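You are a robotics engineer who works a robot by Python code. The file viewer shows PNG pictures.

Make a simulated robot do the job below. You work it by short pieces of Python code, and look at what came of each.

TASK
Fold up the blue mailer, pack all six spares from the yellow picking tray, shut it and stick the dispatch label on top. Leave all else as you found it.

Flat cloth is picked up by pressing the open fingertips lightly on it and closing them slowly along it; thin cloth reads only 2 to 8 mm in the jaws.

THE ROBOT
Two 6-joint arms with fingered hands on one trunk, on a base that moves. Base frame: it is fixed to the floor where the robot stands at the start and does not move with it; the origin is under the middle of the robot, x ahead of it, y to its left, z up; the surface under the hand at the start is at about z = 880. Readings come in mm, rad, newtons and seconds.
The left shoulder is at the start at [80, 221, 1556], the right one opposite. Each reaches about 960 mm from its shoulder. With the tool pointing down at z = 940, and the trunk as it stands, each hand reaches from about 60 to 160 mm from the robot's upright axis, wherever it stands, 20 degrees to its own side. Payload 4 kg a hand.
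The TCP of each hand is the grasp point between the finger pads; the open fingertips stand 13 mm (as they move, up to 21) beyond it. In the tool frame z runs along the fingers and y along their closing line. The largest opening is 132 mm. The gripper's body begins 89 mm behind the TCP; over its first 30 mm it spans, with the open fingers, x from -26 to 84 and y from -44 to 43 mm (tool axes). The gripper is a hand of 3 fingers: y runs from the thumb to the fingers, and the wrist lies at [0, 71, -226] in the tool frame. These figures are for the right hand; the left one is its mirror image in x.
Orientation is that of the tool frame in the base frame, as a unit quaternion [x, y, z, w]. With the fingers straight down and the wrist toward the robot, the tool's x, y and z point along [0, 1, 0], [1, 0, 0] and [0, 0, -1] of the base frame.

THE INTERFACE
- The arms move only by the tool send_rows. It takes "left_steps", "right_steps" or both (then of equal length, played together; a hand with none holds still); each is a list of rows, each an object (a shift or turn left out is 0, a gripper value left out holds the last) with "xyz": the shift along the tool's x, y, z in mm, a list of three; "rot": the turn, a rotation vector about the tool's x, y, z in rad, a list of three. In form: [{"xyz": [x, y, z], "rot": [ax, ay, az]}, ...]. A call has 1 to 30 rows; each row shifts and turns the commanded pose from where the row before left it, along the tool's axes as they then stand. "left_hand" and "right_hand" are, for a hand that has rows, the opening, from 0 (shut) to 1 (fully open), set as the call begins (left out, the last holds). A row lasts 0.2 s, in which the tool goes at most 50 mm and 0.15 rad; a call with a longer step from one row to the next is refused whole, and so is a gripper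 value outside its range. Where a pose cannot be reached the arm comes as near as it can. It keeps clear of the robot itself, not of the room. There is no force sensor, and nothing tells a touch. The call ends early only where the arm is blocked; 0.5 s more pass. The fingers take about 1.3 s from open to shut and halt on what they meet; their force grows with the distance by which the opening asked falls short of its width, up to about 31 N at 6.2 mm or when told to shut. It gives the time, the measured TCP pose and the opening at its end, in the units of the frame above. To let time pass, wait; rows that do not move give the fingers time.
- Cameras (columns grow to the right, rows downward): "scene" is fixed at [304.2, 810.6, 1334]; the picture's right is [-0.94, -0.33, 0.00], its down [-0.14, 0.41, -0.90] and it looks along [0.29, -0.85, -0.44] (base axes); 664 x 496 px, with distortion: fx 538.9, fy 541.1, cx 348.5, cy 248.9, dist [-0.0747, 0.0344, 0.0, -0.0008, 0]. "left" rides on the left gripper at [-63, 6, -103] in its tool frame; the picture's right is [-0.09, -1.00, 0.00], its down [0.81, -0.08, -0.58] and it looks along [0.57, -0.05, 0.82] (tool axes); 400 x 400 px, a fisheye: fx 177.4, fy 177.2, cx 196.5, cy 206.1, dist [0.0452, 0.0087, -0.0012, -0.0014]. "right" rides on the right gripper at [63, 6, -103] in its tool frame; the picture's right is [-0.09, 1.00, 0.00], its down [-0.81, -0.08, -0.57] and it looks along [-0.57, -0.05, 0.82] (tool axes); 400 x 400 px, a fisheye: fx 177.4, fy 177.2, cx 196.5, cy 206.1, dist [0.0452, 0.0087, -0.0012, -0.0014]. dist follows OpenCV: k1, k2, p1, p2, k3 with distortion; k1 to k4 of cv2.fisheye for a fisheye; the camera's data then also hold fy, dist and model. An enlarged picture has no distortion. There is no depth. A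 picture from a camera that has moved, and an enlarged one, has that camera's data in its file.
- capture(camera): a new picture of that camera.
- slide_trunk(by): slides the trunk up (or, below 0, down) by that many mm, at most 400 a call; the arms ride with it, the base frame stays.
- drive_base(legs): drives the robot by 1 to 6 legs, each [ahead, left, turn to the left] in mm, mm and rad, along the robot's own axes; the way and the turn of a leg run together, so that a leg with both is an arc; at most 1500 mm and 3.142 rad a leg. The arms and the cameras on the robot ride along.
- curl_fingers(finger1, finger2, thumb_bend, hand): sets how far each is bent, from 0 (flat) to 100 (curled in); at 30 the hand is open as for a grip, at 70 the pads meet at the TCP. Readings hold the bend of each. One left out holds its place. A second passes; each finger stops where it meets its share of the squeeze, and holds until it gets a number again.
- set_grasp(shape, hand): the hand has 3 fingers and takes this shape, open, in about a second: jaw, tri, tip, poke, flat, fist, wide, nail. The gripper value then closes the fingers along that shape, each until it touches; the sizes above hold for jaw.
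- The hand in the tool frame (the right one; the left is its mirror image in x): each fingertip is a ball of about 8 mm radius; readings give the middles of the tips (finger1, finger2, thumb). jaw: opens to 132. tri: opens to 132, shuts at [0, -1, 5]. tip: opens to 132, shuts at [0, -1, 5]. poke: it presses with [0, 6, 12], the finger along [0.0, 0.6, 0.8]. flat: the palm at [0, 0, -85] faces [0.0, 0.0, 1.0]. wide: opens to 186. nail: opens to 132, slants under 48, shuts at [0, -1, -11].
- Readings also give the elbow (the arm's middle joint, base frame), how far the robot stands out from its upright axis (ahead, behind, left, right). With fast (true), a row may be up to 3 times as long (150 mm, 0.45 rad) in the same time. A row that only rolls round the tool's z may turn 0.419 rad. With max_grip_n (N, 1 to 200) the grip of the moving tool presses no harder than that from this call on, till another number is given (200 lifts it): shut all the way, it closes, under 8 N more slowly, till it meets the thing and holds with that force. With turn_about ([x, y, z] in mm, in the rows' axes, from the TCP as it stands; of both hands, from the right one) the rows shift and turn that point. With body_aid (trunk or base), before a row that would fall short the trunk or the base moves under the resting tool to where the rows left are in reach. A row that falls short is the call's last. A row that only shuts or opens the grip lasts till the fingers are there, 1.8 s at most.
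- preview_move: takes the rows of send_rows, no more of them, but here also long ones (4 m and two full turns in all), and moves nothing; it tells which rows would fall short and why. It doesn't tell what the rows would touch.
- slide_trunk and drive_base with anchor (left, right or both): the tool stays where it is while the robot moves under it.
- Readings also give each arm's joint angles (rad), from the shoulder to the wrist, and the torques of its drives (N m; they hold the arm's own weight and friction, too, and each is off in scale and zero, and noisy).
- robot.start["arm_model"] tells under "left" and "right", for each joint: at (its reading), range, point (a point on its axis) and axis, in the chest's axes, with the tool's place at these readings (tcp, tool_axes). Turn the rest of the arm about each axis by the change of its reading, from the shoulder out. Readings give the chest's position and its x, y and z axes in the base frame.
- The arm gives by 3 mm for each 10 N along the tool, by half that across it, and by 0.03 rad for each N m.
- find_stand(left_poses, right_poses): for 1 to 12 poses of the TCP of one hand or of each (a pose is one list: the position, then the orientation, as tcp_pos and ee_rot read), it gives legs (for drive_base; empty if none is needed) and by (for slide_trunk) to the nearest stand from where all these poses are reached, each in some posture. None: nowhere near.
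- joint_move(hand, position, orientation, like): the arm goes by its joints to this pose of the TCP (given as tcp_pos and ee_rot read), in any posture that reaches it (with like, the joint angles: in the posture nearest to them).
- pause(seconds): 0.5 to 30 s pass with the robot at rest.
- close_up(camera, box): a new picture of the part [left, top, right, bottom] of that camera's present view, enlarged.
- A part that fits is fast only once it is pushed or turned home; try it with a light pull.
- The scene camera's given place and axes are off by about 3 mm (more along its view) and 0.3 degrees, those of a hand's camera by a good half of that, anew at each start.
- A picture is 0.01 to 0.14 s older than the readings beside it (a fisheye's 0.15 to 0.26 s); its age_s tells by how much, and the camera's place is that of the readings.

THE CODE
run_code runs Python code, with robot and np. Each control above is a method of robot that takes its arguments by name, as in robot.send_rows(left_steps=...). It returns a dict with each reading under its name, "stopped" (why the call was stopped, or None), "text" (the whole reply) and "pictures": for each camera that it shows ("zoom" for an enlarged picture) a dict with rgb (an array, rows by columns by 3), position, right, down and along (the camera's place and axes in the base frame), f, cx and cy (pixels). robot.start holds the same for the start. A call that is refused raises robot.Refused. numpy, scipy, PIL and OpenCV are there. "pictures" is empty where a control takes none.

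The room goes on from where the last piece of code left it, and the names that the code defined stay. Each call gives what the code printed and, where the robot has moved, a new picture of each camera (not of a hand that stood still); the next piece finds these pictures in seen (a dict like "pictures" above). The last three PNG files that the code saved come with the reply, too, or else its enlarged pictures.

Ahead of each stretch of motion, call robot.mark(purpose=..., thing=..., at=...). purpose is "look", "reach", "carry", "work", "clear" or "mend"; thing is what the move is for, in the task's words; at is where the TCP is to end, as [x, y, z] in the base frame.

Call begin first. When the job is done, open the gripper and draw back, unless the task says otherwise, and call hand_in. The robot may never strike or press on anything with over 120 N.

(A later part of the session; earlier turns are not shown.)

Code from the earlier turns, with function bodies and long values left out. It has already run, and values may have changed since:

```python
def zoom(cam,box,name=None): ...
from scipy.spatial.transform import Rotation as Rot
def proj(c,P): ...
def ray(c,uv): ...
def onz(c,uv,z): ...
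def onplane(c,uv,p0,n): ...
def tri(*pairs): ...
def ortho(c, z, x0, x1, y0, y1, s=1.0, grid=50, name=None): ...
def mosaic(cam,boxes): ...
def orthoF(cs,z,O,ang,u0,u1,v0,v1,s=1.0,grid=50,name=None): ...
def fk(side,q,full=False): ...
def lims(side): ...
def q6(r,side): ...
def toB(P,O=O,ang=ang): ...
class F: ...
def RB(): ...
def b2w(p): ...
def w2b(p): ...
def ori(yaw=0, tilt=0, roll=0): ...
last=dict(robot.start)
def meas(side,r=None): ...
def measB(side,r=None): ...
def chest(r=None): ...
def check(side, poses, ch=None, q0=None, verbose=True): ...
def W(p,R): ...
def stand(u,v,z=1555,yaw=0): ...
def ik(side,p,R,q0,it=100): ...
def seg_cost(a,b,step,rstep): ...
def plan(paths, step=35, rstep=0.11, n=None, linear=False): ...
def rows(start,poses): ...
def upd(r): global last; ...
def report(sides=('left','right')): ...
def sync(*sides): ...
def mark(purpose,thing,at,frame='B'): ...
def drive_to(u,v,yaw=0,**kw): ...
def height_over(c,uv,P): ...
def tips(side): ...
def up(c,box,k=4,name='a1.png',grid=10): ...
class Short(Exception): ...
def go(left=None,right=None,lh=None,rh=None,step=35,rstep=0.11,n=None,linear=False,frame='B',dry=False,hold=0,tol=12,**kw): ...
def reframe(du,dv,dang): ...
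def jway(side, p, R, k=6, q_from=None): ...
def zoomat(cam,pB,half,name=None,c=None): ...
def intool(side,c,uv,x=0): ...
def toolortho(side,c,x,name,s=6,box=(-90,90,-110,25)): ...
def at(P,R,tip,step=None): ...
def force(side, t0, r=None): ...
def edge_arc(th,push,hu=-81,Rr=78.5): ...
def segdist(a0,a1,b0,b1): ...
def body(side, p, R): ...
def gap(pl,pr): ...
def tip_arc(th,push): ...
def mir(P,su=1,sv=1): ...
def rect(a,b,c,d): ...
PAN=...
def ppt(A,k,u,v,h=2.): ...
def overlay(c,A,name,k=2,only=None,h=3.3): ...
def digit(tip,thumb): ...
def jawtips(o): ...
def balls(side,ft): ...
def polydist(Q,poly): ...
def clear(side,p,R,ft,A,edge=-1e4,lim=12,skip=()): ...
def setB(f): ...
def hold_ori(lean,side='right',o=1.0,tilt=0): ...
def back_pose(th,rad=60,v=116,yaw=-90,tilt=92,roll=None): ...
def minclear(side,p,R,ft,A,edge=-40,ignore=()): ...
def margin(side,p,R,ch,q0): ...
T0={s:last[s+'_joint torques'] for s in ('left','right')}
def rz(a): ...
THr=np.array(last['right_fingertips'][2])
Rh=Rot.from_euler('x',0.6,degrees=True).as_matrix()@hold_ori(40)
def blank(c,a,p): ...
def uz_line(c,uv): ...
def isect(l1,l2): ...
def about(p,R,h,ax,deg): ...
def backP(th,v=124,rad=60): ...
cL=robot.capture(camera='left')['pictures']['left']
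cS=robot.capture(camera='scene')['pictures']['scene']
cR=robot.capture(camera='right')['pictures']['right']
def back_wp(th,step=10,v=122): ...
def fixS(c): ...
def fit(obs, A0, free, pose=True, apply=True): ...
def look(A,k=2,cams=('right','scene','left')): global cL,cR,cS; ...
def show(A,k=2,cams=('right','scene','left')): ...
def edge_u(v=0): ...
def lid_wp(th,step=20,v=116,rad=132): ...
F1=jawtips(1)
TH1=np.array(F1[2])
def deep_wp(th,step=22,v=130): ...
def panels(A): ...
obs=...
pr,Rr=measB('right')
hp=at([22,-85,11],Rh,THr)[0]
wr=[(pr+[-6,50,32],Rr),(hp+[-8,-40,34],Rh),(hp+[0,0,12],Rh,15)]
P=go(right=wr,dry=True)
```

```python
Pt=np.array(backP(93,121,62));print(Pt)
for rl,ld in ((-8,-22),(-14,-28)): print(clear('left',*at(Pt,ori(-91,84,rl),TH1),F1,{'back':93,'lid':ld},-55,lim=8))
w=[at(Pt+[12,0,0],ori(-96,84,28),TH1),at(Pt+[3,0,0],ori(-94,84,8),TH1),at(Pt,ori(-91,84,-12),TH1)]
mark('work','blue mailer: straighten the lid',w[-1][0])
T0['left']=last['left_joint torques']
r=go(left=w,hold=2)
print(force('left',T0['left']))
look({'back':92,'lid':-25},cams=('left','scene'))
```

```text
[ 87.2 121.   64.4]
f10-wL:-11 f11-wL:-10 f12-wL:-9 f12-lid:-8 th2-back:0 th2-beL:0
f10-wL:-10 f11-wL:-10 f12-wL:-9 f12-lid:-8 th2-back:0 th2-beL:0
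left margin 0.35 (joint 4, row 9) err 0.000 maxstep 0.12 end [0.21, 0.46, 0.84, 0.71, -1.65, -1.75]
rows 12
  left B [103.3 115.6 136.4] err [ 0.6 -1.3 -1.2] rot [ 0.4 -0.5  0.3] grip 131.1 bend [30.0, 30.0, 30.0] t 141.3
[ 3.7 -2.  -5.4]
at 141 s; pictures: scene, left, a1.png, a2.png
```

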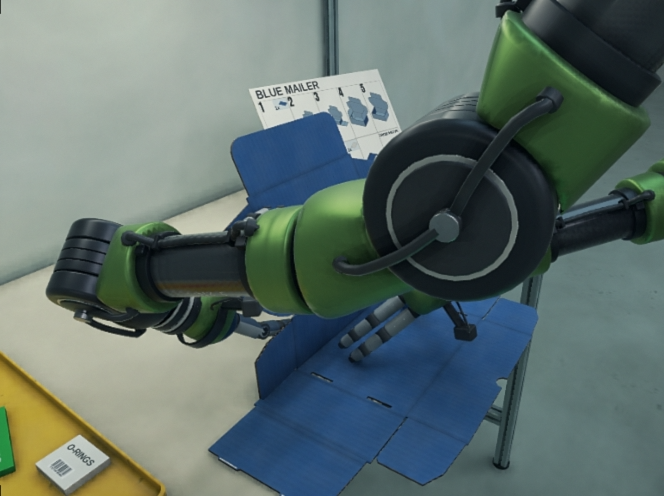

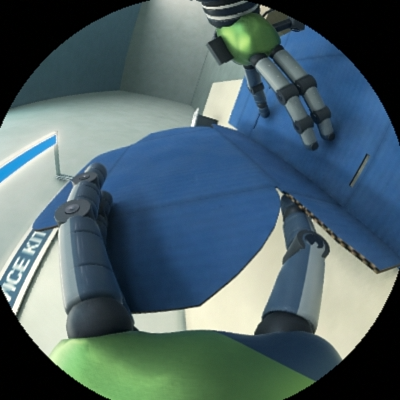

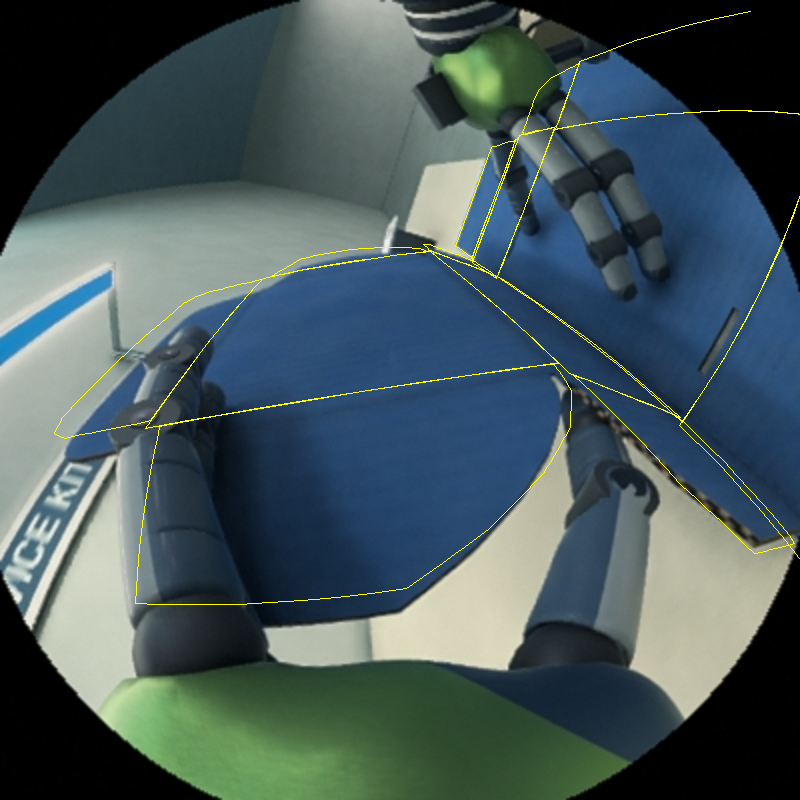

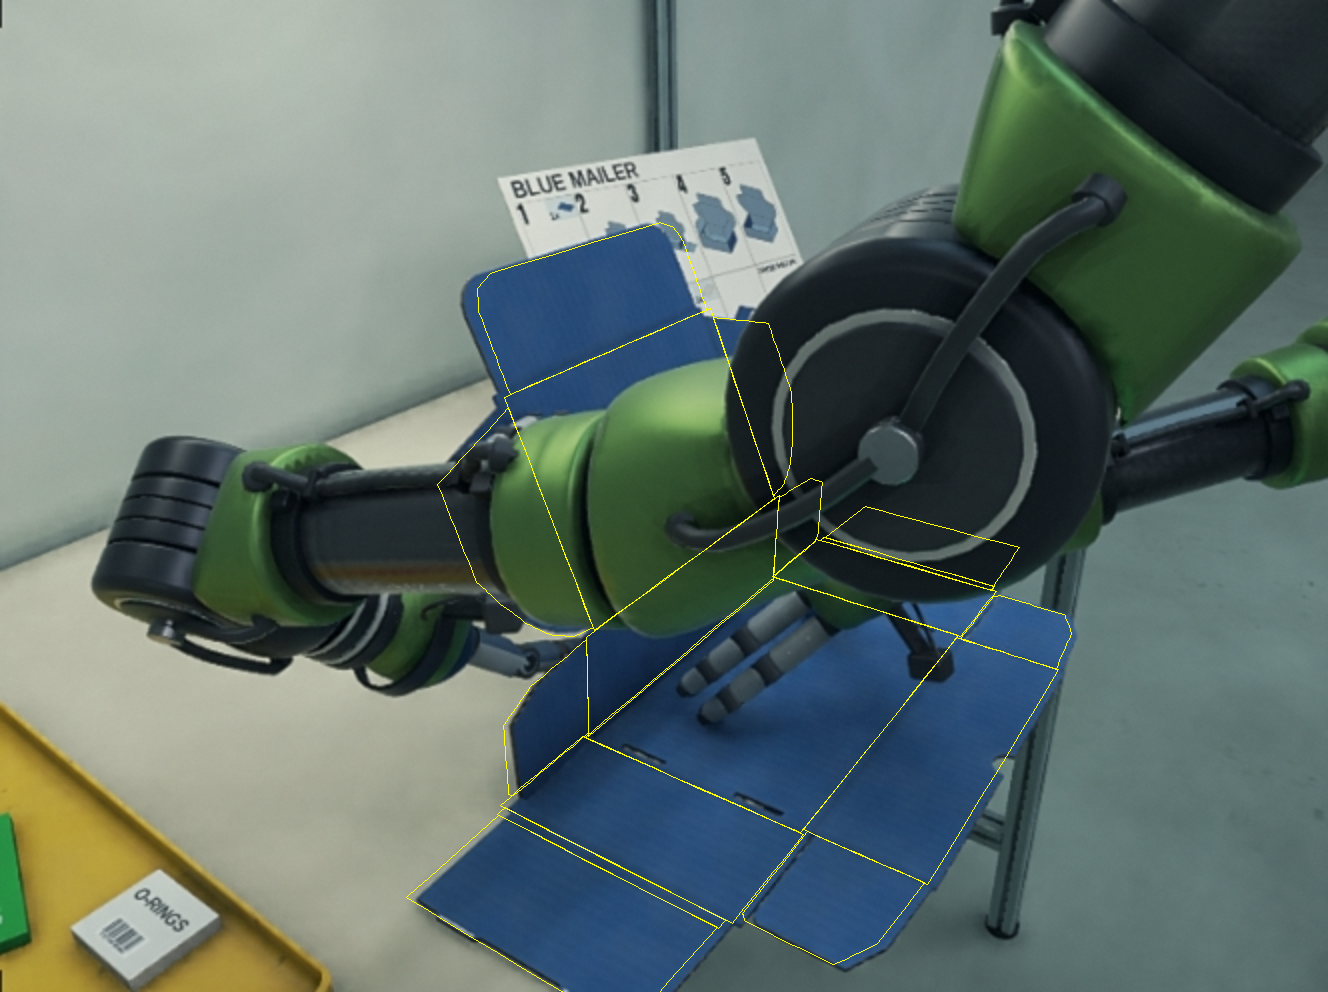

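```python
import inspect
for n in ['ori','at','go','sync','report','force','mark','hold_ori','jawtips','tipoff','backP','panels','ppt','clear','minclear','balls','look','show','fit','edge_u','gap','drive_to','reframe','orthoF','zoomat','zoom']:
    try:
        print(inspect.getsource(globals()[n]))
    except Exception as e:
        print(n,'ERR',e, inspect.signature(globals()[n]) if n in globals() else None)
report()
```

```text
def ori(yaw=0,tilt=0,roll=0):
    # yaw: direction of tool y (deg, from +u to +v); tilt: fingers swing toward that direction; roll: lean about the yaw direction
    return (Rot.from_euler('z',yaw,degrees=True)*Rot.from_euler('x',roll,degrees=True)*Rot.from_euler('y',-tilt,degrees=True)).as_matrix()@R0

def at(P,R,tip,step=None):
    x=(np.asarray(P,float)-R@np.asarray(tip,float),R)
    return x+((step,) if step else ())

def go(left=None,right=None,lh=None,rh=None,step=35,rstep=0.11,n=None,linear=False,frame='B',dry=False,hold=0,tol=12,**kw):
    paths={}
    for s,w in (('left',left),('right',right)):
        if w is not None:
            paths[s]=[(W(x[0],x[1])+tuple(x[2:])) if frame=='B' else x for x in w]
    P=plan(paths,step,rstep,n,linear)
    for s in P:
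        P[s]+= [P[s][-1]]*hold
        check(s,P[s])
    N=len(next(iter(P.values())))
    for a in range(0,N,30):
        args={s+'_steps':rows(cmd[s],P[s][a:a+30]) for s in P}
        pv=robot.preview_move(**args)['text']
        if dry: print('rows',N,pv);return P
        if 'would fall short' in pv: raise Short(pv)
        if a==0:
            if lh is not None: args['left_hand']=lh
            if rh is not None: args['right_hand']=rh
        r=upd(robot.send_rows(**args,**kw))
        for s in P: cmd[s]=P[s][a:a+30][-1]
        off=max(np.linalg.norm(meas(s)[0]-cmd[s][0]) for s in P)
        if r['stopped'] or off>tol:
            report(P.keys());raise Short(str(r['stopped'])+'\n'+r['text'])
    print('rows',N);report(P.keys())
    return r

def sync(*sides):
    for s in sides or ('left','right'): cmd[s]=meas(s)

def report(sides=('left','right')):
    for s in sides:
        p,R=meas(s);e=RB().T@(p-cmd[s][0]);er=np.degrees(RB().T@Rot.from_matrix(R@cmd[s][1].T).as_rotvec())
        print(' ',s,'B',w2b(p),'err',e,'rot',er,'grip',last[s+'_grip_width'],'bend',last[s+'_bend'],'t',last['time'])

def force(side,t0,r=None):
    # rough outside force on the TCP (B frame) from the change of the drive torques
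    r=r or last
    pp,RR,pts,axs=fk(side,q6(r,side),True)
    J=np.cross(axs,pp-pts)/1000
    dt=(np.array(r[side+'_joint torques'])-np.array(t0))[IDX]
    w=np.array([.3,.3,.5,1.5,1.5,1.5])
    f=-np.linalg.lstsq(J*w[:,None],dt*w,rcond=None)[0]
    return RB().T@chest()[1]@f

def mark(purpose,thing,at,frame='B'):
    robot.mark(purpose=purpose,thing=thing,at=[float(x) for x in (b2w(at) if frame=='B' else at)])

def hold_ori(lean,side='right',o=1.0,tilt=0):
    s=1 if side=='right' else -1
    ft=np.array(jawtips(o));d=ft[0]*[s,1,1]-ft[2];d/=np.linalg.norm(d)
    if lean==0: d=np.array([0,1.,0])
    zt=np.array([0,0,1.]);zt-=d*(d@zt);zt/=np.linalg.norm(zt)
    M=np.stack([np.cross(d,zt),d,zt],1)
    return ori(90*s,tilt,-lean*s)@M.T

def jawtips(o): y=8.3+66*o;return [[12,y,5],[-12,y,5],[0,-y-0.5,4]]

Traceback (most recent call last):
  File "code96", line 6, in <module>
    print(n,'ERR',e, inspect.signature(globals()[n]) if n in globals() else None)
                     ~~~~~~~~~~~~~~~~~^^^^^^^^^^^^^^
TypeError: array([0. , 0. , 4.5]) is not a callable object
at 141 s; pictures: none, as the robot has not moved
```

```python
print(PAN)
report()
```

```text
{'base': ([(-81, -126), (81, -126), (81, 126), (-81, 126)], None, None, None), 'front': ([(-160, -123), (-81, -123), (-81, 123), (-160, 123)], 'base', (-81, 0), (0, 1)), 'back': ([(81, -123), (160, -123), (160, 123), (81, 123)], 'base', (81, 0), (0, -1)), 'lid': ([(160, -115), (317, -115), (317, 115), (160, 115)], 'back', (160, 0), (0, -1)), 'flap': ([(317, 110), (370, 110), (383, 104), (389, 90), (389, -90), (383, -104), (370, -110), (317, -110)], 'lid', (317, 0), (0, -1)), 'feL': ([(-84, 123), (-84, 197), (-88, 201), (-141, 201), (-154, 177), (-158, 123)], 'front', (0, 123), (1, 0)), 'beL': ([(84, 123), (84, 197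), (88, 201), (141, 201), (154, 177), (158, 123)], 'back', (0, 123), (1, 0)), 'wL': ([(162, 115), (165, 133), (175, 150), (190, 164), (208, 176), (227, 186), (287, 186), (310, 115)], 'lid', (0, 115), (1, 0)), 'oL': ([(-83, 126), (83, 126), (83, 206), (-83, 206)], 'base', (0, 126), (1, 0)), 'sL': ([(-79, 206), (79, 206), (79, 213), (-79, 213)], 'oL', (0, 206), (1, 0)), 'iL': ([(-78, 213), (78, 213), (75, 290), (-75, 290)], 'sL', (0, 213), (1, 0)), 'feR': ([(-84, -123), (-84, -197), (-88, -201), (-141, -201), (-154, -177), (-158, -123)], 'front', (0, -123), (-1, 0)), 'beR': ([(84, -123), (84, -197), (88, -201), (141, -201), (154, -177), (158, -123)], 'back', (0, -123), (-1, 0)), 'wR': ([(162, -115), (165, -133), (175, -150), (190, -164), (208, -176), (227, -186), (287, -186), (310, -115)], 'lid', (0, -115), (-1, 0)), 'oR': ([(-83, -126), (83, -126), (83, -206), (-83, -206)], 'base', (0, -126), (-1, 0)), 'sR': ([(-79, -206), (79, -206), (79, -213), (-79, -213)], 'oR', (0, -206), (-1, 0)), 'iR': ([(-78, -213), (78, -213), (75, -290), (-75, -290)], 'sR', (0, -213), (-1, 0))}
  left B [103.3 115.6 136.4] err [ 0.6 -1.3 -1.2] rot [ 0.4 -0.5  0.3] grip 131.1 bend [30.0, 30.0, 30.0] t 141.3
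  right B [23.5 -7.7 17.3] err [-0.6  2.7  7.8] rot [-1.1 -0.1  0.4] grip 131.6 bend [29.0, 30.0, 28.0] t 141.3
at 141 s; pictures: none, as the robot has not moved
```

```python
print(last['text'])
look({'back':92,'lid':-28})
```

```text
time: 141.3
left_tcp_pos: [585.4, 280.3, 1016.4]
left_ee_rot: [0.744, -0.03, -0.16, 0.648]
left_grip_width: 131.1
left_shape: nail
left_bend: [30.0, 30.0, 30.0]
left_fingertips: [[-11.7, 74.4, 6.6], [12.6, 73.2, 5.1], [0.1, -74.5, 4.6]]
left_joint angles: [0.215, 0.431, 0.0, 0.895, 0.712, -1.662, -1.737]
left_joint torques: [-3.02, 17.36, -2.58, 6.56, 1.44, -1.63, 0.25]
left_elbow: [336.2, 510.2, 1227.8]
right_tcp_pos: [477.7, 180.4, 897.3]
right_ee_rot: [0.148, 0.928, -0.029, 0.342]
right_grip_width: 131.6
right_shape: jaw
right_bend: [29.0, 30.0, 28.0]
right_fingertips: [[12.6, 75.5, 5.4], [-12.2, 74.3, 5.2], [-0.6, -75.7, 3.6]]
right_joint angles: [-0.787, 0.047, 0.0, 1.312, -0.899, -1.536, -0.375]
right_joint torques: [-0.76, 2.42, -1.81, 1.38, 2.88, 0.0, -0.53]
right_elbow: [66.9, 122.7, 1184.2]
left joints allow a turn about the tool's z of: [1.222, -0.524]
trunk travel left (down, up): [-808.0, 32.0]
robot x, y, heading: [4.8, 332.3, -0.291]
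stands out: [638.0, 290.0, 391.0, 321.0]
chest position: [9.1, 333.3, 1555.6]
chest axes: [[0.9593, -0.2824, -0.0015], [0.2824, 0.9593, -0.001], [0.0018, 0.0005, 1.0]]
at 141 s; pictures: a1.png, a2.png, a3.png
```

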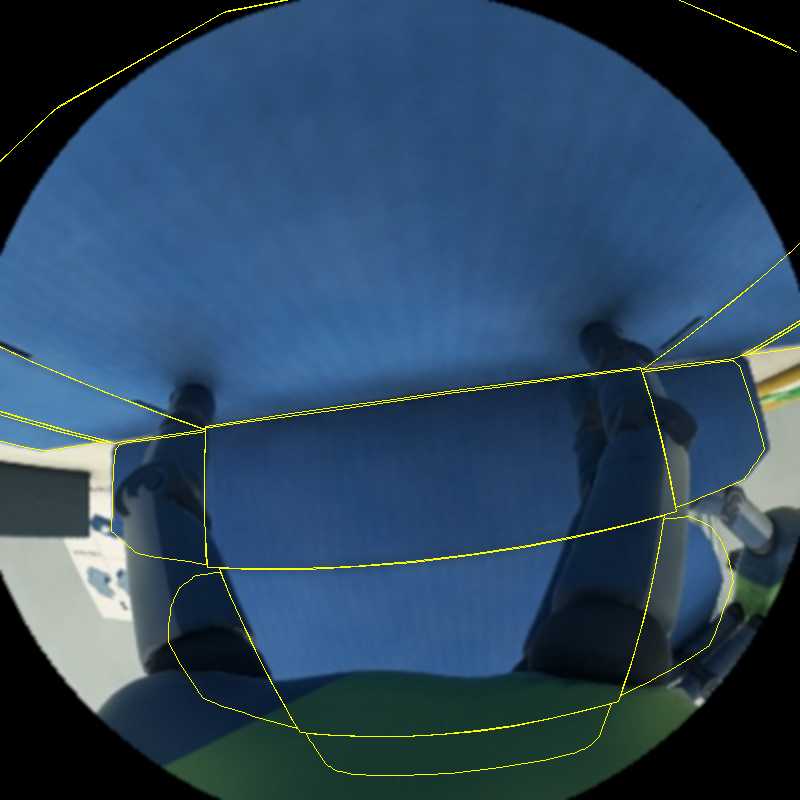

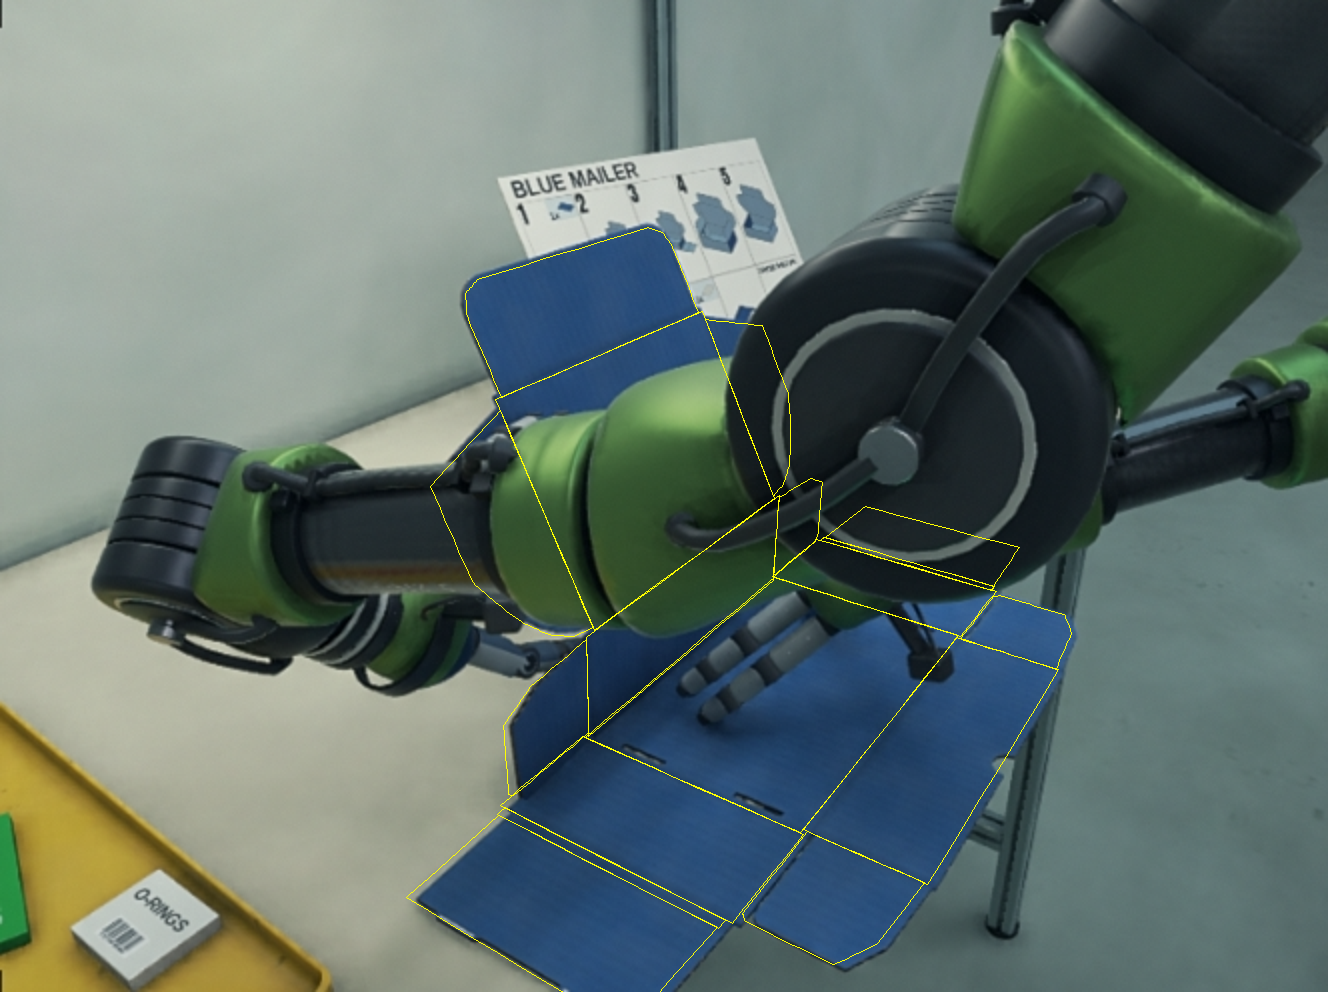

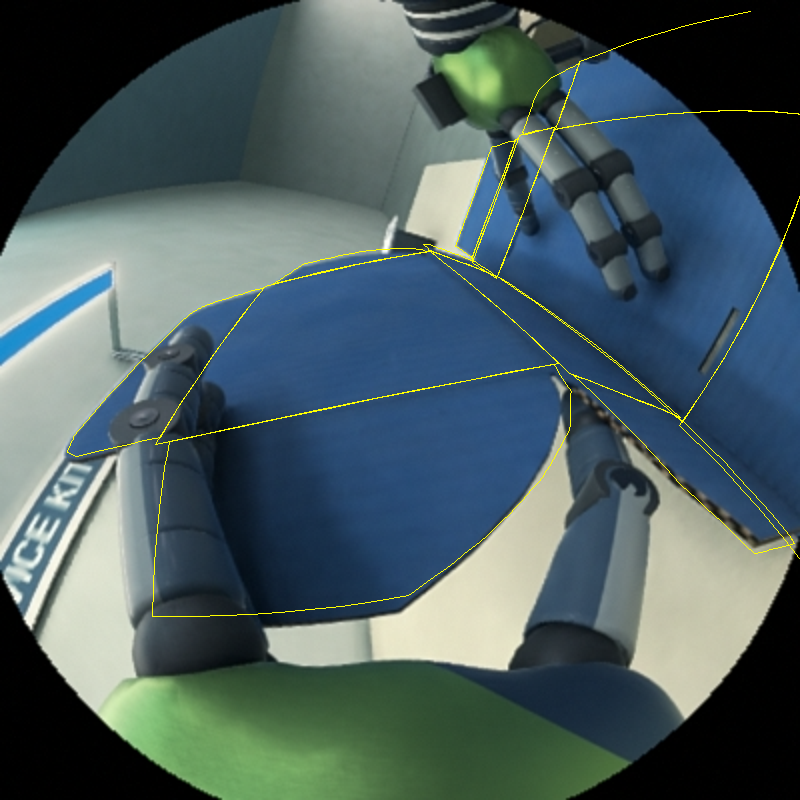

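```python
print(TH1,F1,THr)
thL=np.array([0,-74.5,4.6])
w=[at([92,121,63],ori(-93,84,12),thL),at([108,121,62],ori(-96,83,42),thL)]
mark('clear','mailer lid',w[-1][0])
go(left=w,step=25,rstep=0.12)
look({'back':82,'lid':5})
```

```text
[  0.  -74.8   4. ] [[12, 74.3, 5], [-12, 74.3, 5], [0, -74.8, 4]] [ -0.1 -74.9   3.3]
left margin 0.39 (joint 4, row 0) err 0.000 maxstep 0.14 end [0.28, 0.14, 1.18, 1.04, -1.21, -2.56]
rows 8
  left B [ 55.6 120.6 117.5] err [-2.3 -1.1  0.1] rot [ 0.1  0.2 -0. ] grip 131.8 bend [30.0, 30.0, 29.0] t 144.3
at 144 s; pictures: scene, left, a1.png, a2.png, a3.png
```

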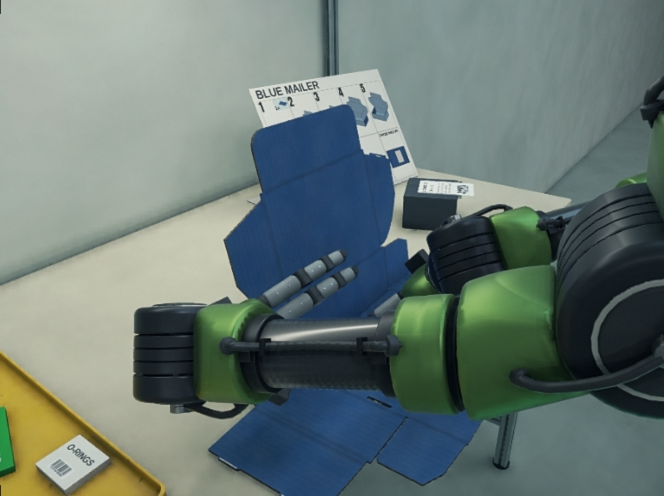

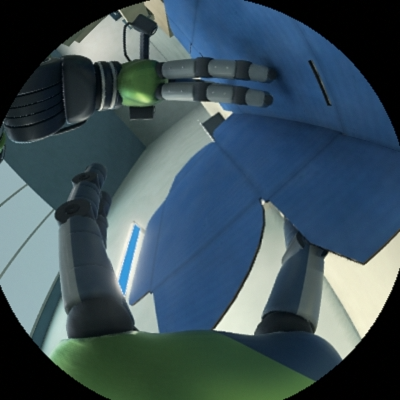

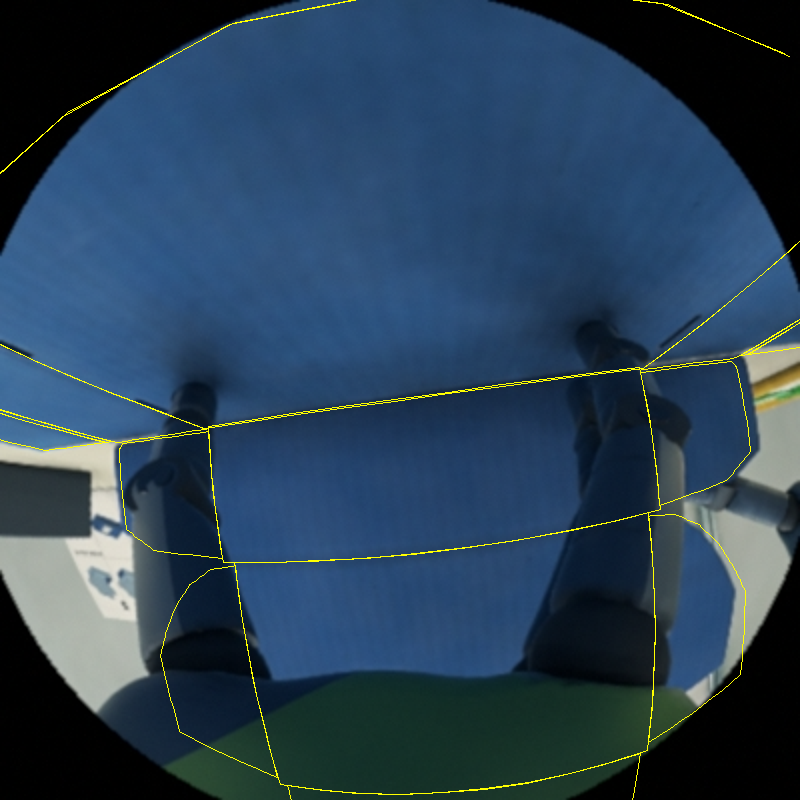

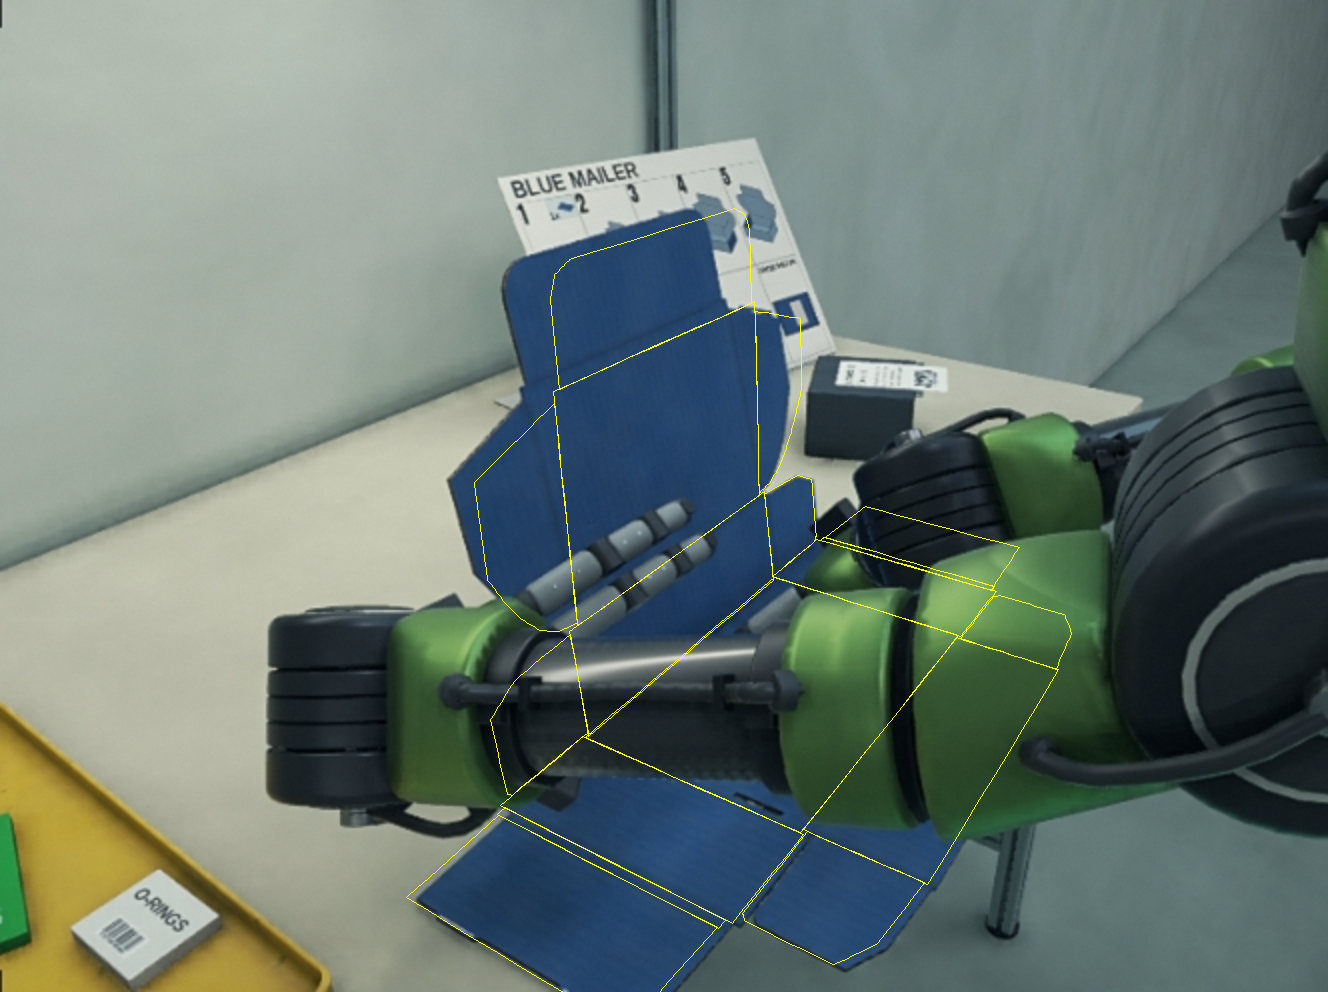

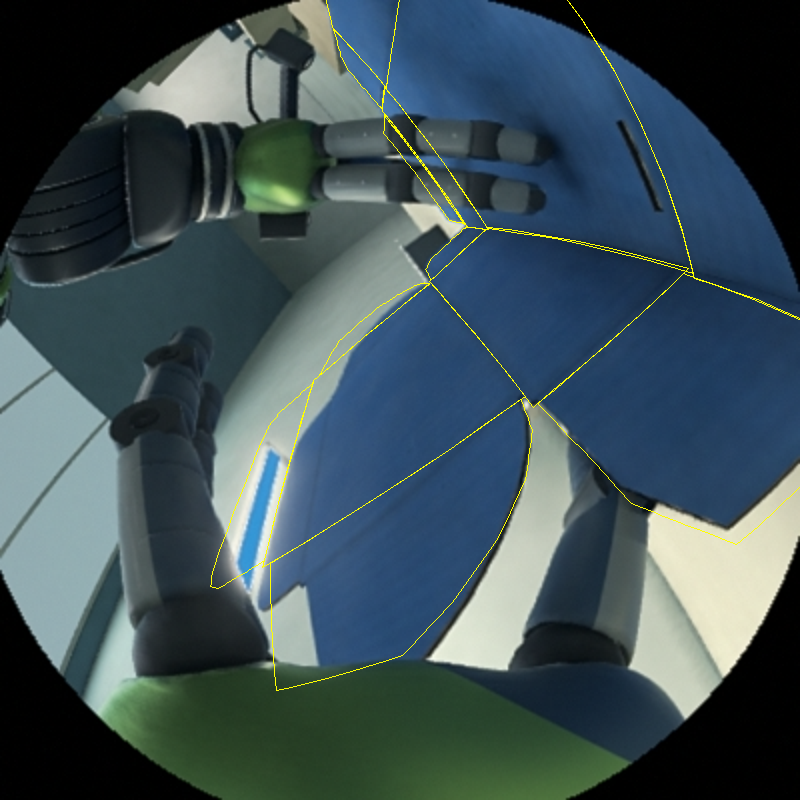

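```python
obs=[(cS,2,(417,901),'iL',75,290),(cS,2,(447,481),'wL',287,186),(cS,2,(724,298),'flap',317,-110),(cS,2,(521,388),'flap',317,110),
     (cL,2,(692,272),'back',81,123),(cL,2,(531,402),'back',160,123),(cL,2,(727,527),'beL',141,201),(cL,2,(620,122),'base',26,120.5),(cL,2,(660,210),'base',59,120.5),(cS,2,(737,795),'base',-26,120.5),(cS,2,(780,810),'base',-59,120.5)]
A=fit(obs,{'back':82,'lid':-7,'beL':3,'wL':0},['back','lid','beL','wL'],apply=False)
def earP(phi,back=True,side='left',rad=60,z=26,uh=None):
    t=np.radians(phi);sb=1 if back else -1;sv=1 if side=='left' else -1
    uh=uh or 81+z/np.tan(np.radians(86))
    return np.array([sb*(uh-rad*np.sin(t)+9.5*np.cos(t)),sv*(123+rad*np.cos(t)+9.5*np.sin(t)),z])
Ru=ori(90,0,0)
ftL=[[-12,74,5],[12,74,5],[0,-74.5,4.6]]
Re=ori(-94,81,40)
pR=at([18,-113,2],Ru,THr)
print('holder',clear('right',*pR,F1,A),'|',clear('right',*pR,F1,dict(A,beL=150,front=90,back=90),skip=('base',)),'|',clear('right',*pR,F1,dict(A,front=120),skip=('base',)),'|',clear('right',*pR,F1,dict(A,front=150),skip=('base',)))
for ph in (0,20,45,70,90,110,130,148):
    p=at(earP(ph),Re,thL)
    print(ph,earP(ph).round(),clear('left',*p,ftL,dict(A,beL=ph,back=86)),gap(W(*p),W(*pR)),margin('left',*p,chest(),q6(last,'left'))[0])
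```

```text
pose [-0.6 -3.   0.8] {'back': 80.9, 'lid': -3.5, 'beL': 2.5, 'wL': -2.9} res [1.2 1.1 4.5 4.6 4.7 0.3 1.4 1.2 0.5 3.4 1. ]
holder f12-base:-8 f22-base:-8 th2-base:-8 f12-table:-8 f22-table:-8 th2-table:-7 | f12-table:-8 f22-table:-8 th2-table:-7 th2-oR:5 | f12-table:-8 f22-table:-8 th2-table:-7 th2-oR:5 | f12-table:-8 f22-table:-8 th2-table:-7 th2-oR:5 f11-front:8 f10-front:11
0 [ 92. 183.  26.] th2-beL:-7 th1-beL:-6 (107, 'fing', 'wrist') 0.3453270342449133
20 [ 71. 183.  26.] th2-beL:-1 th1-beL:0 (106, 'fing', 'wrist') 0.35029616856133483
45 [ 47. 172.  26.] th2-beL:0 th1-beL:9 (99, 'fing', 'wrist') 0.36413854951908853
70 [ 30. 152.  26.] th2-beL:0 (88, 'fing', 'wrist') 0.38877312979013423
90 [ 23. 132.  26.] th2-beL:0 (77, 'fing', 'wrist') 0.41738021890514254
110 [ 23. 111.  26.] th2-beL:0 (65, 'fing', 'wrist') 0.45220542304990907
130 [31. 92. 26.] th2-beL:0 (53, 'fing', 'wrist') 0.4882128030989201
148 [43. 77. 26.] th2-beL:0 (44, 'fing', 'wrist') 0.5155592429439837
at 144 s; pictures: none, as the robot has not moved
```

```python
reframe(-0.6,-2,0.6)
wl=[at([113,160,58],ori(-96,83,42),thL),at([113,178,45],ori(-95,82,41),thL),at([112,183,32],Re,thL),at([110,183,28],Re,thL)]
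wr=[at([21,-86,20],Rh,THr),at([18,-110,24],Ru,THr),at([18,-112,16],Ru,THr,15),at([18,-112,3],Ru,THr,8)]
mark('reach','mailer ear',wl[-1][0])
go(left=wl,right=wr,step=25,rstep=0.12,tol=14)
print(force('right',T0['right']),tips('right'))
look(A)
```

```text
left margin 0.35 (joint 5, row 9) err 0.000 maxstep 0.03 end [0.41, 0.2, 1.03, 1.02, -1.21, -2.65]
right margin 0.22 (joint 4, row 7) err 0.000 maxstep 0.14 end [-0.54, 0.31, 1.08, -0.61, -1.73, -1.07]
rows 10
  left B [ 59.4 176.9  85.3] err [-2.4 -2.3  0.4] rot [ 0.1 -0.1  0.2] grip 131.8 bend [30.0, 30.0, 29.0] t 146.8
  right B [ 17.6 -35.1  13.9] err [-0.3  2.   7.6] rot [ 0.1  0.1 -0. ] grip 131.7 bend [29.0, 29.0, 26.0] t 146.8
[-1.7 -0.3 14.7] [[   5.2   40.4    9.1]
 [  30.5   39.8    8.8]
 [  17.4 -110.9    9.6]]
at 147 s; pictures: scene, right, left, a1.png, a2.png, a3.png
```

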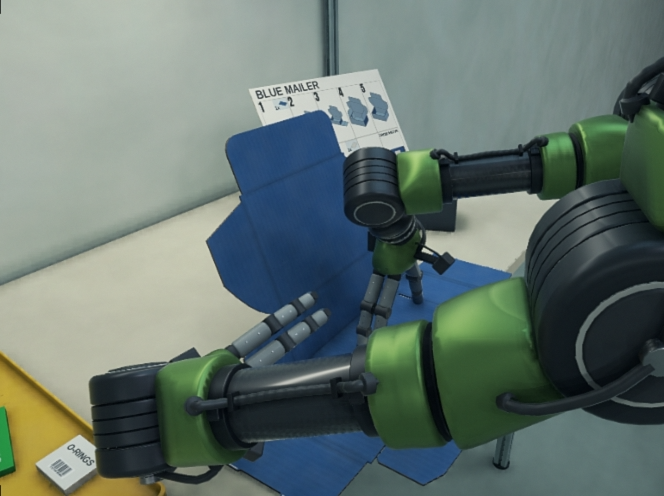

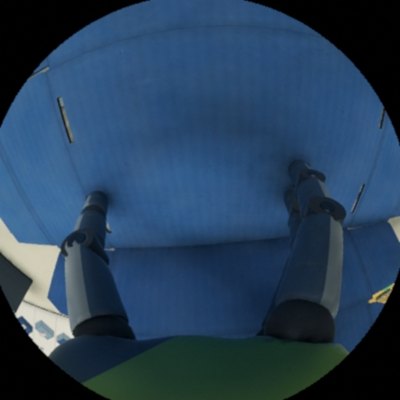

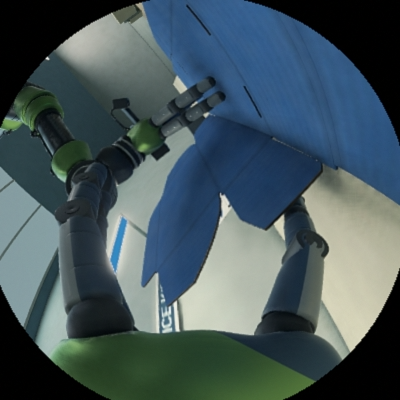

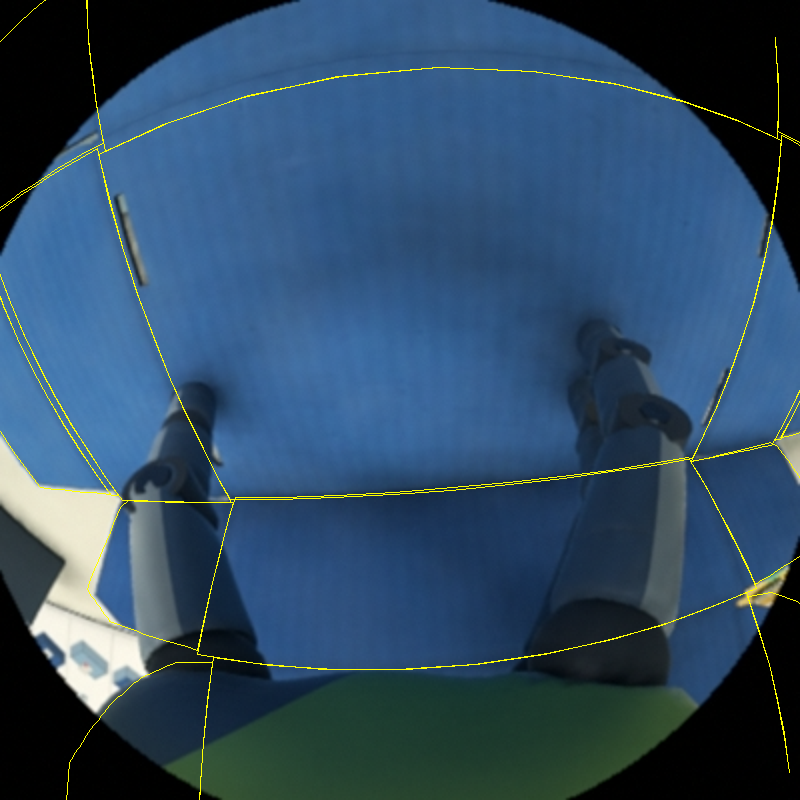

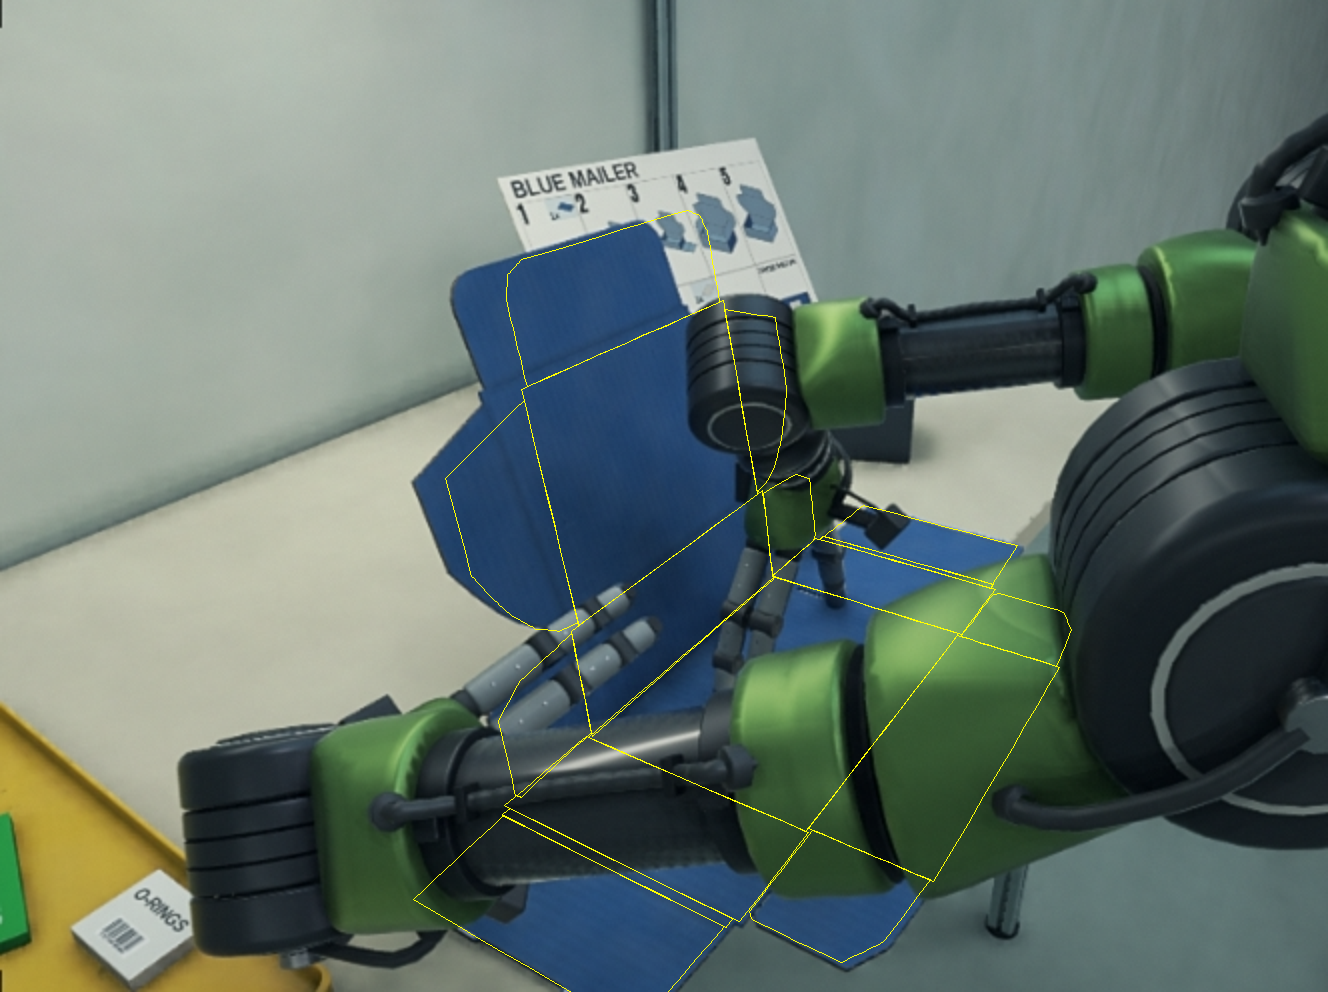

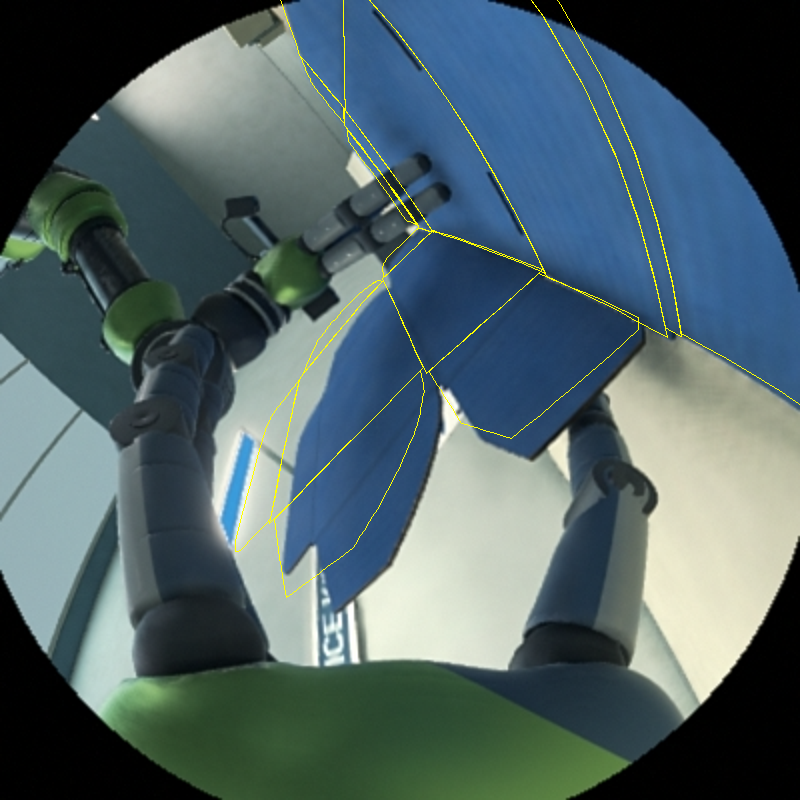

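```python
obs=[(cS,2,(412,483),'wL',287,186),(cS,2,(683,304),'flap',317,-110),(cS,2,(479,393),'flap',317,110),
     (cL,2,(545,272),'back',81,123),(cL,2,(440,384),'back',160,123),(cL,2,(531,458),'beL',141,201),(cL,2,(489,171),'base',26,120.5),(cL,2,(523,234),'base',59,120.5),(cL,2,(374,10),'base',-59,120.5),(cL,2,(420,69),'base',-26,120.5),
     (cR,2,(120,195),'base',-59,-120.5),(cR,2,(143,286),'base',-26,-120.5),(cR,2,(727,368),'base',26,120.5),(cR,2,(707,424),'base',59,120.5),(cR,2,(38,485),'iR',75,-290)]
A=fit(obs,A,['back','lid','beL','wL'],apply=False)
print(tips('left'))
```

```text
pose [-1.8  1.4 -0.5] {'back': 73.2, 'lid': -6.1, 'beL': -0.6, 'wL': 0.6} res [1.  4.8 2.8 2.  0.2 0.7 1.1 1.5 0.7 0.8 2.9 3.3 1.8 3.  1.2]
[[  2.7 162.4 133.1]
 [ 20.9 162.7 148.7]
 [108.1 182.2  27.9]]
at 147 s; pictures: none, as the robot has not moved
```

```python
reframe(-1.5,1,-0.4)
def earP(phi,back=True,side='left',rad=60,z=26,uh=82):
    t=np.radians(phi);sb=1 if back else -1;sv=1 if side=='left' else -1
    return np.array([sb*(uh-rad*np.sin(t)+9.5*np.cos(t)),sv*(123+rad*np.cos(t)+9.5*np.sin(t)),z])
w=[at(earP(ph,z=z),Re,thL) for ph,z in ((0,28),(20,27),(40,26),(60,25),(80,24),(100,22),(115,20))]
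mark('work','mailer ear',at(earP(148,z=17),Re,thL)[0])
go(left=w,step=16)
print(tips('left'))
look(dict(A,back=88,beL=115),cams=('right','left'))
```

```text
left margin 0.36 (joint 5, row 0) err 0.000 maxstep 0.05 end [0.28, -0.1, 1.35, 1.02, -1.13, -2.56]
rows 9
  left B [-26.7 102.4  76.9] err [-2.1 -0.1 -0. ] rot [ 0.2 -0.1  0.1] grip 131.5 bend [30.0, 30.0, 30.0] t 149.3
[[-83.4  87.9 124.7]
 [-65.2  88.1 140.3]
 [ 21.  107.6  20.3]]
at 149 s; pictures: scene, left, a1.png, a2.png
```

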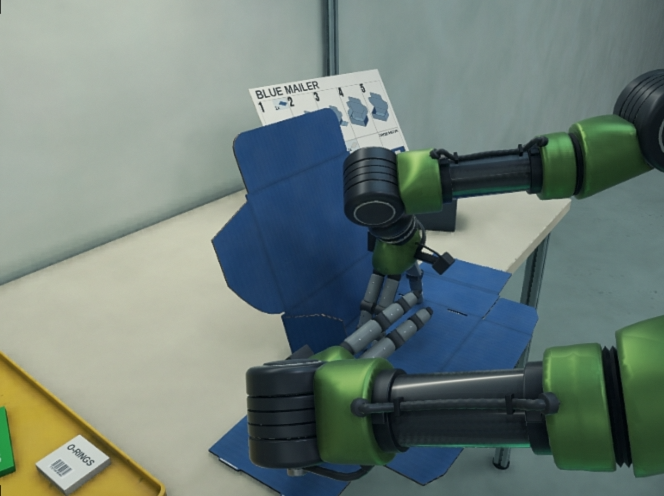

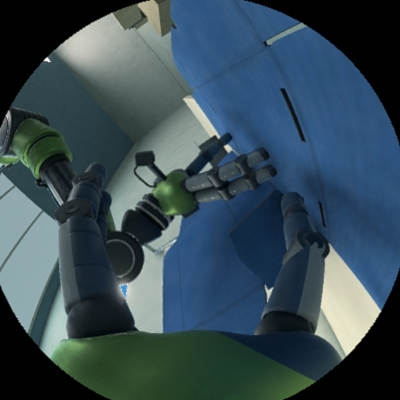

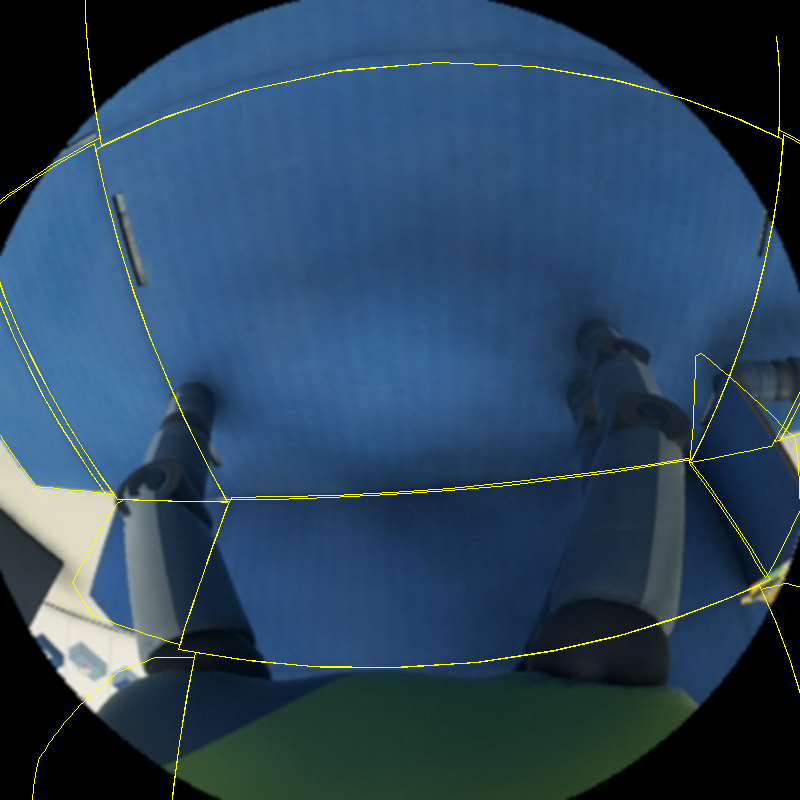

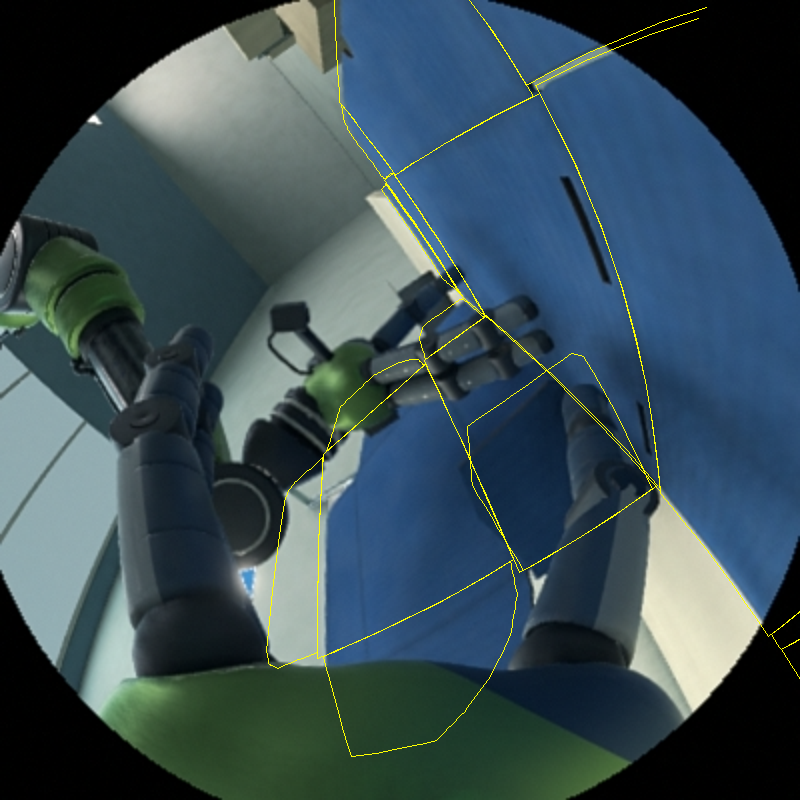

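```python
z1=zoom('left',[210,150,350,290],'z1.png')
z2=zoom('right',[300,140,400,280],'z2.png')
z3=zoom('scene',[250,270,400,382],'z3.png')
print(z1['rgb'].shape,z2['rgb'].shape,z3['rgb'].shape)
```

```text
(400, 400, 3) (400, 400, 3) (498, 664, 3)
at 149 s; pictures: z1.png, z2.png, z3.png
```

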